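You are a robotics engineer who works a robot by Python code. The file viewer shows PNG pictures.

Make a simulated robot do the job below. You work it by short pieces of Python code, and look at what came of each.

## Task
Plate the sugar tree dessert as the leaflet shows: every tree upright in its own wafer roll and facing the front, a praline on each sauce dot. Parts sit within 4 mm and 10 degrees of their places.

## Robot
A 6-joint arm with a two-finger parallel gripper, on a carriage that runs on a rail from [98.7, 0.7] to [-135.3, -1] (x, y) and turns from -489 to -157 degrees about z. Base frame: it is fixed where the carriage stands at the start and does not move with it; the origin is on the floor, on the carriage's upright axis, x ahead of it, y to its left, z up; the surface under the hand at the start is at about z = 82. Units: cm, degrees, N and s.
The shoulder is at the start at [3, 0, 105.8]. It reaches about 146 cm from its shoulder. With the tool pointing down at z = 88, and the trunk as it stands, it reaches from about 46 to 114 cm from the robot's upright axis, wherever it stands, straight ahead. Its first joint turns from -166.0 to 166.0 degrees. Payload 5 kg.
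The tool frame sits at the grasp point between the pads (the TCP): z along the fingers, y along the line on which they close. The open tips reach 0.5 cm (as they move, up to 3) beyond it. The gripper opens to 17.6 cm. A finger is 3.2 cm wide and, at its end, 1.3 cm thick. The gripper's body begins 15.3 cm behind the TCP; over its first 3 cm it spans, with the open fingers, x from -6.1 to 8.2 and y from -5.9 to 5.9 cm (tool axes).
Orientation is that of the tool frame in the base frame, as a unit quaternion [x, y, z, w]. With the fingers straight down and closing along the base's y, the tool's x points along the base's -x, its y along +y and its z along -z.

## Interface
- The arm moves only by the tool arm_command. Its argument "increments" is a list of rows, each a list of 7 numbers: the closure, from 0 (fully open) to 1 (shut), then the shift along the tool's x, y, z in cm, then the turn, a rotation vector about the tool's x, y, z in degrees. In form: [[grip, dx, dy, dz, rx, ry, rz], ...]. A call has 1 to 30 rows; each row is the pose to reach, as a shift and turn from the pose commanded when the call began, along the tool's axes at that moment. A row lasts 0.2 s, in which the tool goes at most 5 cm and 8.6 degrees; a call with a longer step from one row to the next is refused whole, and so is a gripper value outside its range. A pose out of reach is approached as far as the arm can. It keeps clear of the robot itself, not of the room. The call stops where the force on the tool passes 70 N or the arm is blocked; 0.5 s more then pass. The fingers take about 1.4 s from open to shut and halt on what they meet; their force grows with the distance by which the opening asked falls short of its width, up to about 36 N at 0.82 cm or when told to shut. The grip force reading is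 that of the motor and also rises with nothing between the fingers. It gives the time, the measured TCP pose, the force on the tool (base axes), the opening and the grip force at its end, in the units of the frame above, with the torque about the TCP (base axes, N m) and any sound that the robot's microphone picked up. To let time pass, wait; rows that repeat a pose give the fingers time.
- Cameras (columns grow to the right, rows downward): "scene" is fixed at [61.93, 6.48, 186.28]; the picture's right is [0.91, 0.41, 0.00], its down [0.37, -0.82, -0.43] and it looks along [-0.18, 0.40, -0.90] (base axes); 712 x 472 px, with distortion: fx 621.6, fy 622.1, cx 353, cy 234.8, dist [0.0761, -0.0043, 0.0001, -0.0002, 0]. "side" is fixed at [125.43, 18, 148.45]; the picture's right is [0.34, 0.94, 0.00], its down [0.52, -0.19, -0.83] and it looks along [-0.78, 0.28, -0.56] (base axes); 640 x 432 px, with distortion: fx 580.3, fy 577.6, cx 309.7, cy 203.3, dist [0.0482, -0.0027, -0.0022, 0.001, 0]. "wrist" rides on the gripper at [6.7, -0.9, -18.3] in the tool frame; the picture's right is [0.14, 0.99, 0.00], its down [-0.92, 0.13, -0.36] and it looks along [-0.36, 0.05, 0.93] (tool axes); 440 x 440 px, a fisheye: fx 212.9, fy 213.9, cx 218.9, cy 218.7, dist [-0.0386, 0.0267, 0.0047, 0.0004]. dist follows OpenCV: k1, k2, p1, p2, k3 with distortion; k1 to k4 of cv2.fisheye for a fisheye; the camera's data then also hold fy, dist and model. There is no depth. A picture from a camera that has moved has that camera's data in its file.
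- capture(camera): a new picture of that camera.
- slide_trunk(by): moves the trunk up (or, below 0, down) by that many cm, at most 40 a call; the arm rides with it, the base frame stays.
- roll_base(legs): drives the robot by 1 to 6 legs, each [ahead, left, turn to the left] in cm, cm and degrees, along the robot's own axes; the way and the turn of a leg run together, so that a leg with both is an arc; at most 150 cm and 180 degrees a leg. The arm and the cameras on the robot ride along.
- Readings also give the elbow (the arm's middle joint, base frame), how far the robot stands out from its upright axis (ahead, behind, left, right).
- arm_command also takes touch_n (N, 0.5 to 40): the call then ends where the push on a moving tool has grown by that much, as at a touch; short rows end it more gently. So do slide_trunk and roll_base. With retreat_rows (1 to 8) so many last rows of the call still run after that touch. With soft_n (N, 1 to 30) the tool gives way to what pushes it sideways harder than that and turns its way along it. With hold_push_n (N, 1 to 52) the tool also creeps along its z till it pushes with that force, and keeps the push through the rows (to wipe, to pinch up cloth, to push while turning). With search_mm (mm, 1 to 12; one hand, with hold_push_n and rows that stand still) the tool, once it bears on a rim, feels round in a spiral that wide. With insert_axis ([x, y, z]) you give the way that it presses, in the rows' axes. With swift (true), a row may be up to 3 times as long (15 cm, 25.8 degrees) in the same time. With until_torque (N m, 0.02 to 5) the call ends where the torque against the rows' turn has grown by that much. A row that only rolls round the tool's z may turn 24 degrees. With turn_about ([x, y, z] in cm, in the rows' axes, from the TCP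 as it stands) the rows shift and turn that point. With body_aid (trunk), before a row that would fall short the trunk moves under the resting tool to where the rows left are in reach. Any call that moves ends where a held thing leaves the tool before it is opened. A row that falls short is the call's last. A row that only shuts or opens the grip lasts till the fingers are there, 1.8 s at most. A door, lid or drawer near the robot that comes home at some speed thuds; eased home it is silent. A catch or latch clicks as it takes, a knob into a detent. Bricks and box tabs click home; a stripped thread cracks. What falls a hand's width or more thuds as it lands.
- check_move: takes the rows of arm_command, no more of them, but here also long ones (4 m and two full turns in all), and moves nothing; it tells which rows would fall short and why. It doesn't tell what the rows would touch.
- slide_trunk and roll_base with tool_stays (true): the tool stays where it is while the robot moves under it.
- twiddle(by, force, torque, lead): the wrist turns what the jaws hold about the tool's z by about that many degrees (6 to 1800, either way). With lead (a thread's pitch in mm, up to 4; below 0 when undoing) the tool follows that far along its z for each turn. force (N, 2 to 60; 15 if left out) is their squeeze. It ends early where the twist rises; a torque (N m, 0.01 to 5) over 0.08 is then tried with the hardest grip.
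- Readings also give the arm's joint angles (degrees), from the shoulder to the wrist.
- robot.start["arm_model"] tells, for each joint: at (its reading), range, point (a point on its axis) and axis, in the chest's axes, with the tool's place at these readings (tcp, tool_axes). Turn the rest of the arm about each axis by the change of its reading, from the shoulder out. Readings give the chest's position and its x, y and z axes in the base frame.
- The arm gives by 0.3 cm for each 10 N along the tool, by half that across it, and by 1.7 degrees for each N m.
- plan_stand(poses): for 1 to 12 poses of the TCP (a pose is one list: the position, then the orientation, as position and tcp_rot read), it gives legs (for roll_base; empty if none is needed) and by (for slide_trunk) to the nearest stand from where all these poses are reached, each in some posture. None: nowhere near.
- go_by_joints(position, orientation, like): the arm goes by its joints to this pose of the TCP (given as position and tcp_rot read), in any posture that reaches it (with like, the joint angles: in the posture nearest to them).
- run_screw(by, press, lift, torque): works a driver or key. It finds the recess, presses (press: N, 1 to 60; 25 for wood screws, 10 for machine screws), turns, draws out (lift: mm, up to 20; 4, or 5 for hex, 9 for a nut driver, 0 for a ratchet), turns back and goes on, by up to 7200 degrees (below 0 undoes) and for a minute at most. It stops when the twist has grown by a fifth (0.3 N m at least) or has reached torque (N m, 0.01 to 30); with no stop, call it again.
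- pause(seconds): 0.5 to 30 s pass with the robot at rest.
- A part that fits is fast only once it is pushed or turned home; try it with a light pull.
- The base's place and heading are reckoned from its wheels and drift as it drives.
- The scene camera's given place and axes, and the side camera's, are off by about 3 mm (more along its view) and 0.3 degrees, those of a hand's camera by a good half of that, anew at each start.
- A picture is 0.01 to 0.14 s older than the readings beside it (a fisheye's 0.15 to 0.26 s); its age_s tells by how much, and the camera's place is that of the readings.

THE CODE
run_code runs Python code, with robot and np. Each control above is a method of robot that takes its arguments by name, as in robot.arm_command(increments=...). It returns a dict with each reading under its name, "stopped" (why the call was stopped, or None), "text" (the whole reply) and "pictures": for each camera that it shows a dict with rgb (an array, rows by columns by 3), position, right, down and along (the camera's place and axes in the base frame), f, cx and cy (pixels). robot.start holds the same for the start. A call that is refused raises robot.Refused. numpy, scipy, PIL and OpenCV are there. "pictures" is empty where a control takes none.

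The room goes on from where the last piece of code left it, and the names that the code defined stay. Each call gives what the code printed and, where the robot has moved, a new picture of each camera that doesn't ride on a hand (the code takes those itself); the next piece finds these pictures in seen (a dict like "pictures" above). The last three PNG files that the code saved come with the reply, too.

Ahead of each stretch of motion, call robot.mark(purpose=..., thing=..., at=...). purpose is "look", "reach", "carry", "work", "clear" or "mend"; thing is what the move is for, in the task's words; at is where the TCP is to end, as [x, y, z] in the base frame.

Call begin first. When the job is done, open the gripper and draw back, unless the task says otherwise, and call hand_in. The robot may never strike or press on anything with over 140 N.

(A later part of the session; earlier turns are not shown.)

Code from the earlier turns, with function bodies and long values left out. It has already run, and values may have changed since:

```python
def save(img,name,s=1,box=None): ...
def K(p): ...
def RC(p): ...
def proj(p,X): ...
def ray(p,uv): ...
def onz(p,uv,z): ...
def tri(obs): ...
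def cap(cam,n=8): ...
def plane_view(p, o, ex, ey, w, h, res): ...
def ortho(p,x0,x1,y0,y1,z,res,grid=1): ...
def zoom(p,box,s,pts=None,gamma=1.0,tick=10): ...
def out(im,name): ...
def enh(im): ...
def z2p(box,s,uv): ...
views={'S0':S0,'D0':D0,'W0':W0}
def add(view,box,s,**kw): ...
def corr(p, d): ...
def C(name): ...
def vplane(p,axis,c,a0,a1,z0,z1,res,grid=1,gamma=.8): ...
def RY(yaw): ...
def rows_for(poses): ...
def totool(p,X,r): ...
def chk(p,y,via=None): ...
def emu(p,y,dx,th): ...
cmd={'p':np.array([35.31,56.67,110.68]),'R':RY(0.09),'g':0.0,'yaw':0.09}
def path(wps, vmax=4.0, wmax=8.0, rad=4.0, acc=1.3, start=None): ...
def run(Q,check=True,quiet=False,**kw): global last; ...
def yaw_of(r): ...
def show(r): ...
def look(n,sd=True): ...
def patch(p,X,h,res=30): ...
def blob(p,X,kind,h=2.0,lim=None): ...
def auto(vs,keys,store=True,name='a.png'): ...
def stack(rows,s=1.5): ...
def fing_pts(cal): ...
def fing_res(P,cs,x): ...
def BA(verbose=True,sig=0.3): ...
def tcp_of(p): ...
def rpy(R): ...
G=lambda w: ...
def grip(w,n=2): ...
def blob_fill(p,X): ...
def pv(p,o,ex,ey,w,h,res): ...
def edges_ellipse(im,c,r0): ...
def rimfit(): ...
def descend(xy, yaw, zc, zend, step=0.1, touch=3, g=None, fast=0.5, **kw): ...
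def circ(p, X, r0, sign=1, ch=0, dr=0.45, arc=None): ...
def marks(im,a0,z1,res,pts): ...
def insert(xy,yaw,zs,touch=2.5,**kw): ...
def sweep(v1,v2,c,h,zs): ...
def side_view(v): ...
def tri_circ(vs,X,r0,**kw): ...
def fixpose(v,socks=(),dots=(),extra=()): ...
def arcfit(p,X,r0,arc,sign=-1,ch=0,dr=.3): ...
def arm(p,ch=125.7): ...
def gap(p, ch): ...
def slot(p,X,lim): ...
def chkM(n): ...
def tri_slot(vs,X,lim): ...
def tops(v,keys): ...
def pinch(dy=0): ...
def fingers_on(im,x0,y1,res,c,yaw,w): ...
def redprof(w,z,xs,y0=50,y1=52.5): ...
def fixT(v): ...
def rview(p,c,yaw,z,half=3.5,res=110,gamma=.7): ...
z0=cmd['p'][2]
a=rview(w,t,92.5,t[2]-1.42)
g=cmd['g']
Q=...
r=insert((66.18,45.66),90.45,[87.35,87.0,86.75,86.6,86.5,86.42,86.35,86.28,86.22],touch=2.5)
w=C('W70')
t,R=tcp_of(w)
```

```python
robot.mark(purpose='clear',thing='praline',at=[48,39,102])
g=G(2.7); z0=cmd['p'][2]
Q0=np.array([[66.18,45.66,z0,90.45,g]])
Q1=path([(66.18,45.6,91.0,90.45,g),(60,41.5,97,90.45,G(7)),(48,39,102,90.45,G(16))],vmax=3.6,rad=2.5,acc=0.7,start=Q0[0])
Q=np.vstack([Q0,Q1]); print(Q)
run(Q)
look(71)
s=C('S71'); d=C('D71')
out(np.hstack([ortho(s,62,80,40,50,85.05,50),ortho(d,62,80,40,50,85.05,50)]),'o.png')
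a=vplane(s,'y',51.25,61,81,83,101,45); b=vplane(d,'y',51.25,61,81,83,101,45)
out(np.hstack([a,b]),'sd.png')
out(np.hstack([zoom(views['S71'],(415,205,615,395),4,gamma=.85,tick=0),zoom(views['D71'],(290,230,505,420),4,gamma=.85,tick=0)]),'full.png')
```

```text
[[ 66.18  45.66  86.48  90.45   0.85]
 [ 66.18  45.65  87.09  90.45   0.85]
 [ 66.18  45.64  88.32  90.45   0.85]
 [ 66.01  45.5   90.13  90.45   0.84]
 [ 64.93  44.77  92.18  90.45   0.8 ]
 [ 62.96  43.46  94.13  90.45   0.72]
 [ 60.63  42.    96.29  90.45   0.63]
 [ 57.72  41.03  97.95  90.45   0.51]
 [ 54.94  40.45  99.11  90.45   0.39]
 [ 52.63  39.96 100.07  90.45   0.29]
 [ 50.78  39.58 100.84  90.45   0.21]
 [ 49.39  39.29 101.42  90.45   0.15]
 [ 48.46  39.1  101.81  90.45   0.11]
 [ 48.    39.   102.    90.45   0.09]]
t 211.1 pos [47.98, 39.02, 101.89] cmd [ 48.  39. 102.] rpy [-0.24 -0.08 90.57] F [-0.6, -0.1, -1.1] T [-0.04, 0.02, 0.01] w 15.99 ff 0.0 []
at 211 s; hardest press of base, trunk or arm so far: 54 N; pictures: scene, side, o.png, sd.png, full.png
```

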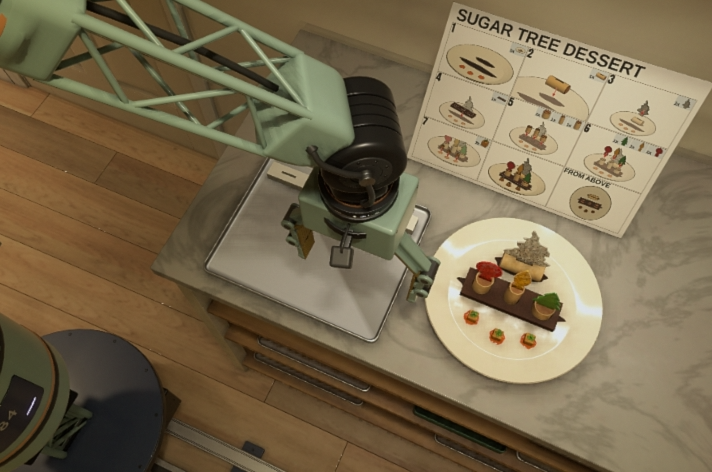

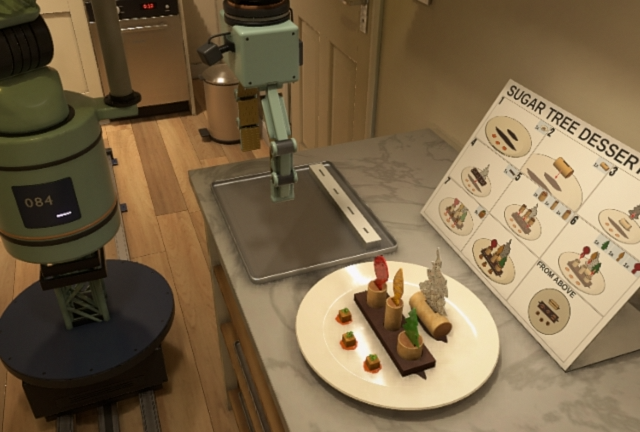

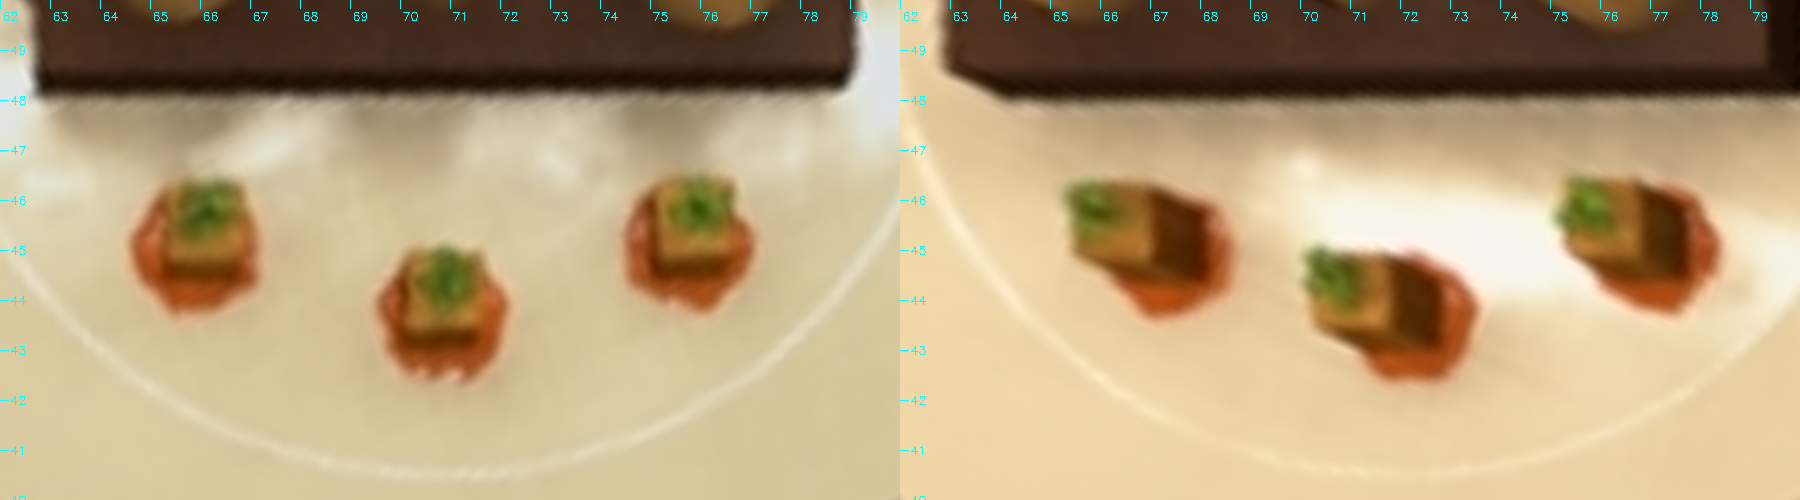

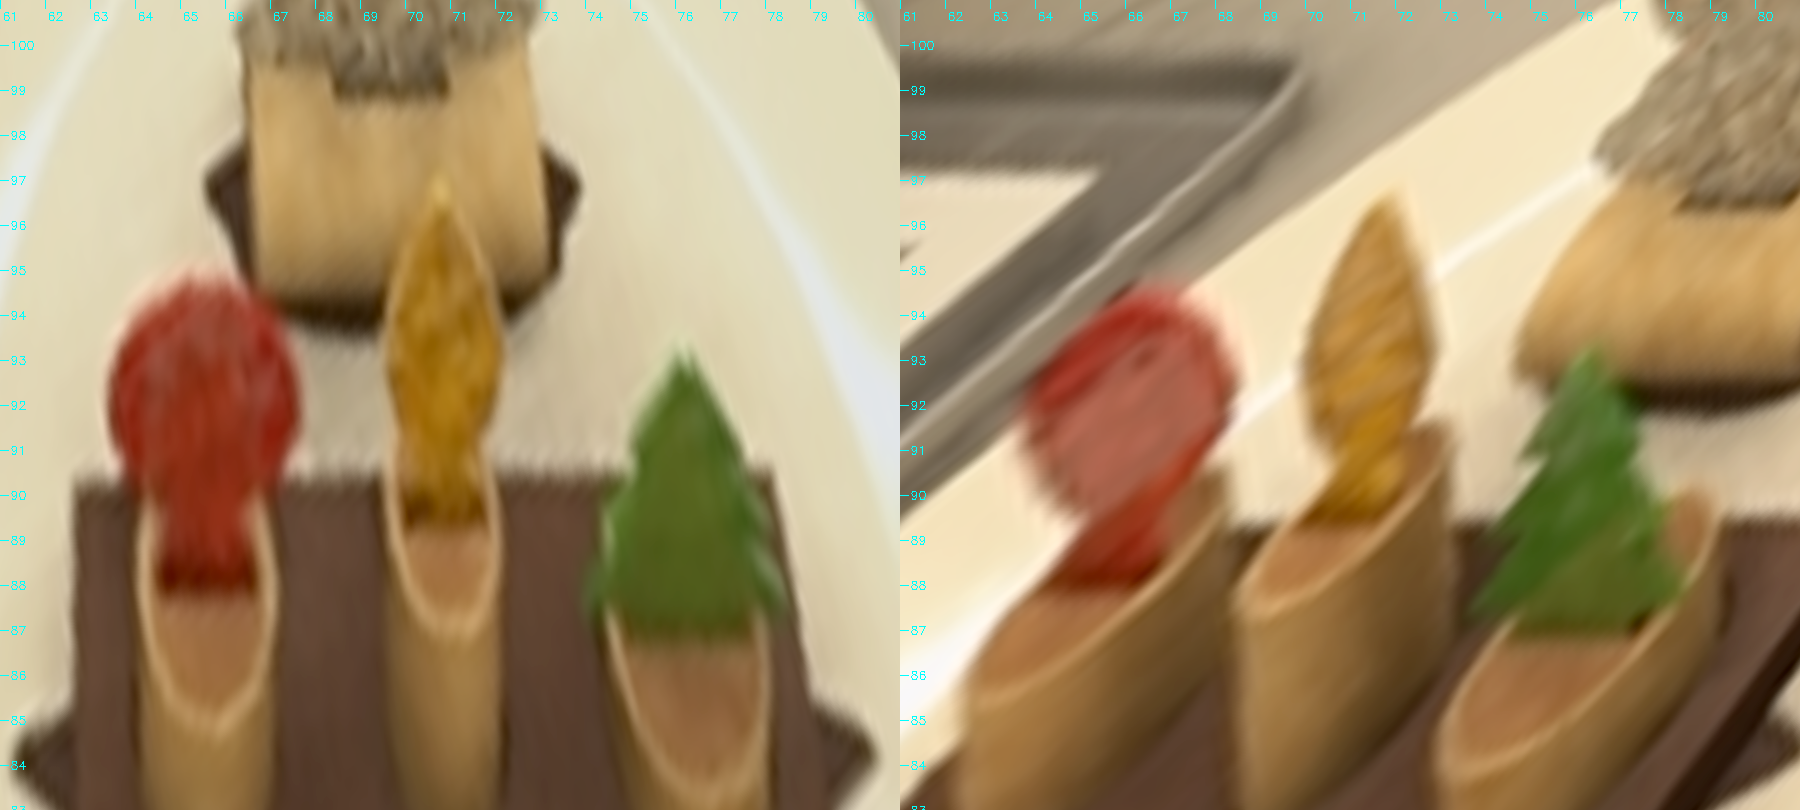

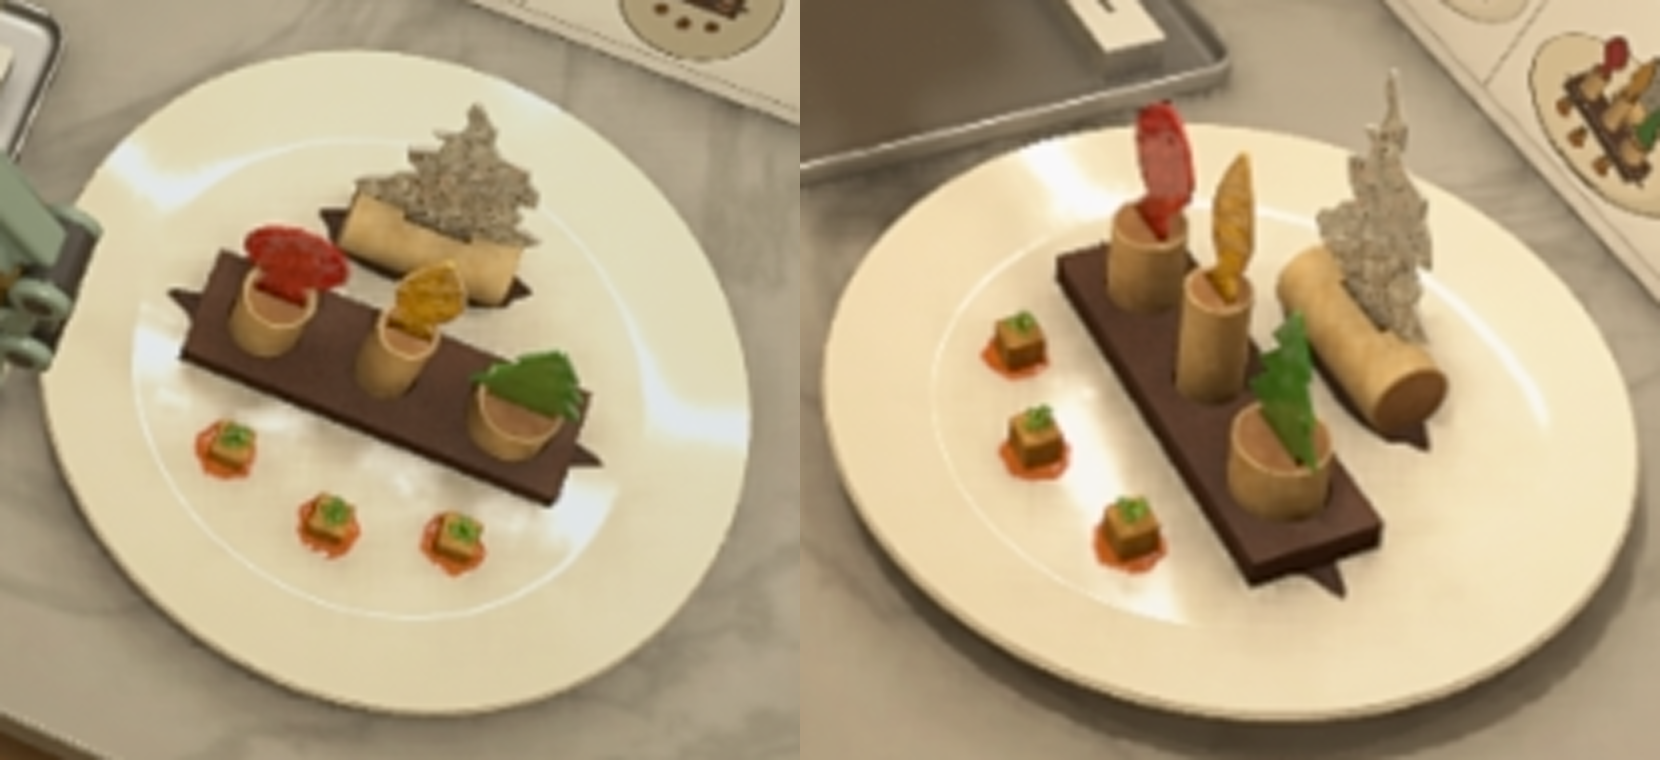

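```python
out(np.hstack([zoom(views['S71'],(410,95,670,240),5,gamma=.9,tick=0)]),'leaf.png')
out(zoom(views['D71'],(425,130,640,350),4,gamma=.9,tick=0),'leaf2.png')
out(np.hstack([ortho(C('S71'),60,82,42,62,83.55,38),ortho(C('S71'),60,82,42,62,84.87,38)]),'o.png')
```

```text
at 211 s; hardest press of base, trunk or arm so far: 54 N; pictures: leaf.png, leaf2.png, o.png
```

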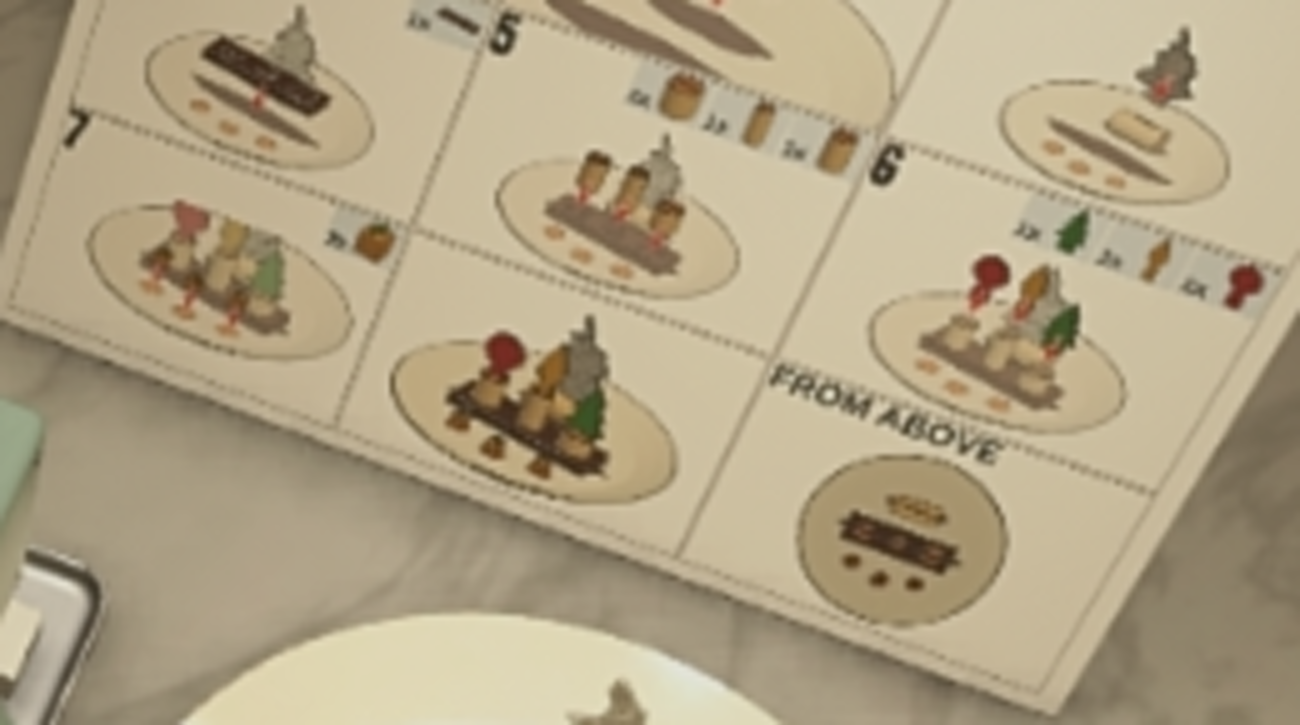

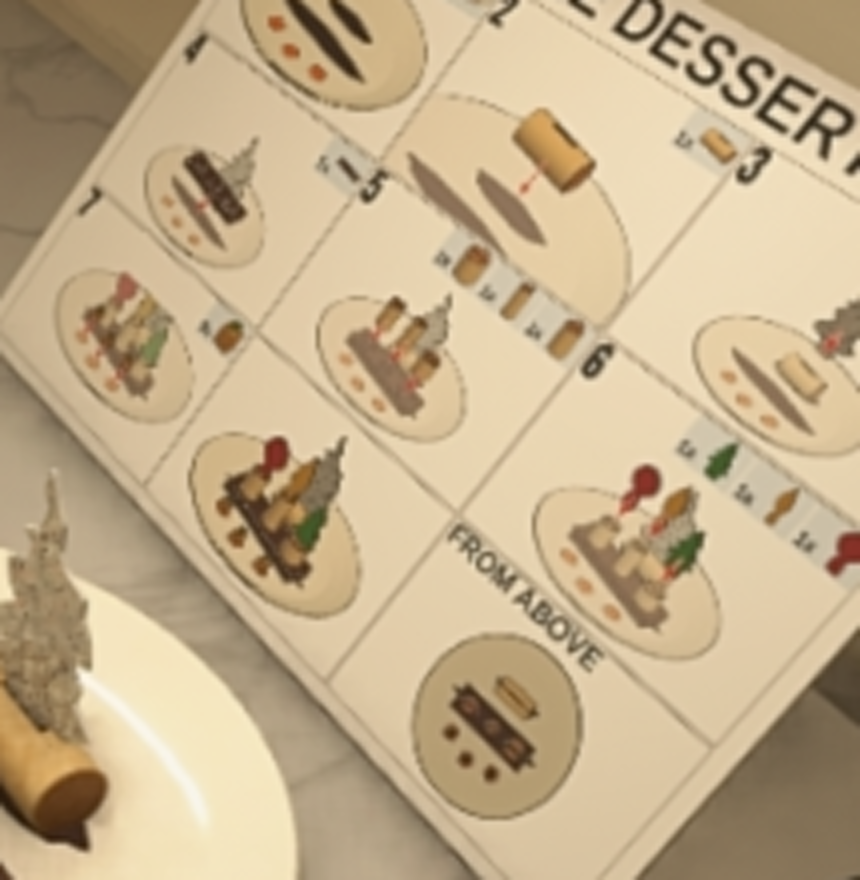

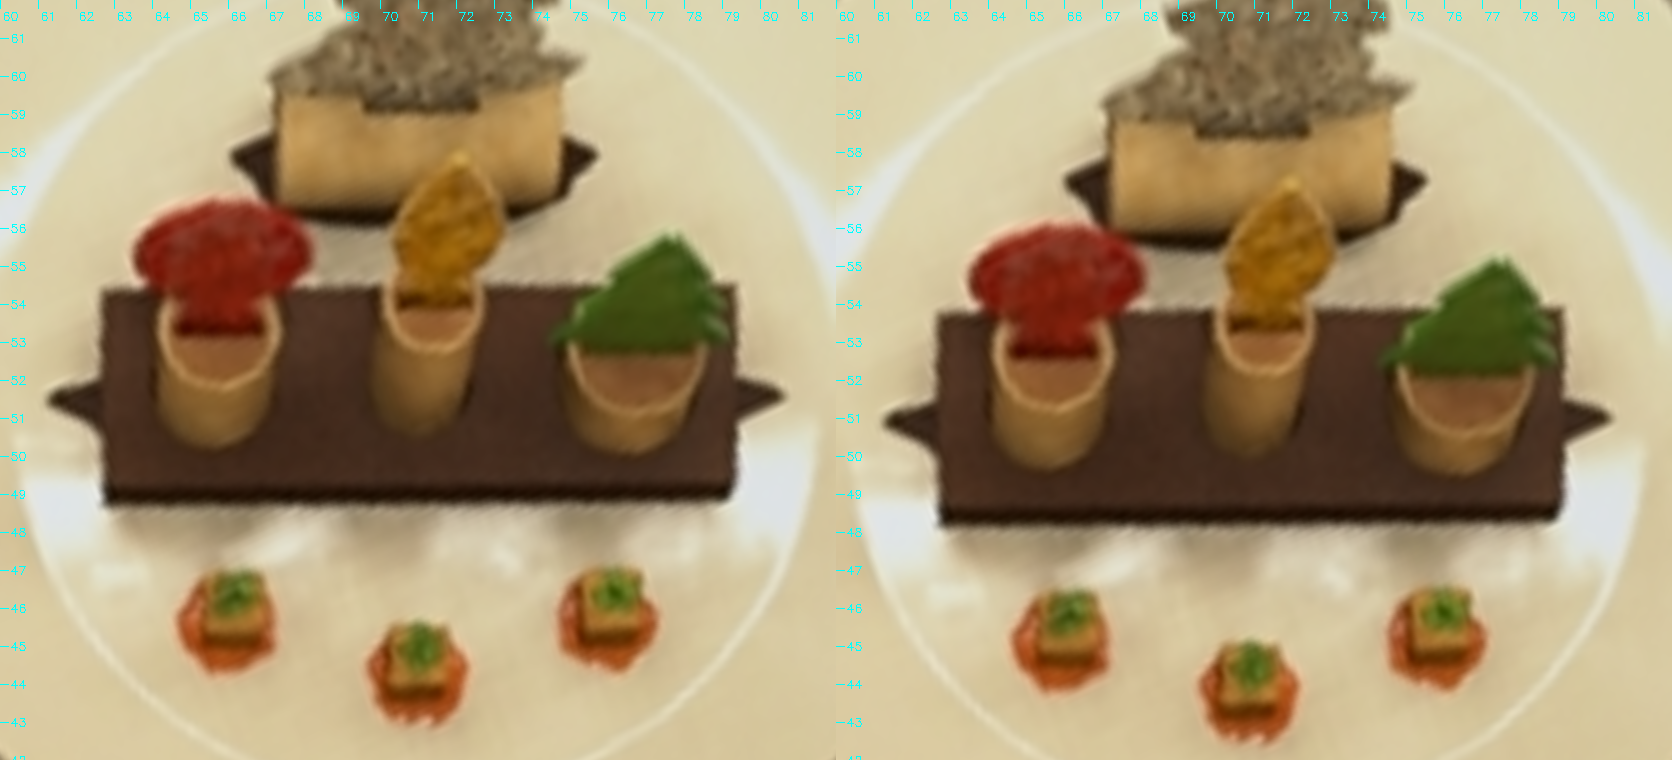

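Request:
hand_in()

```text
Handed in.
```

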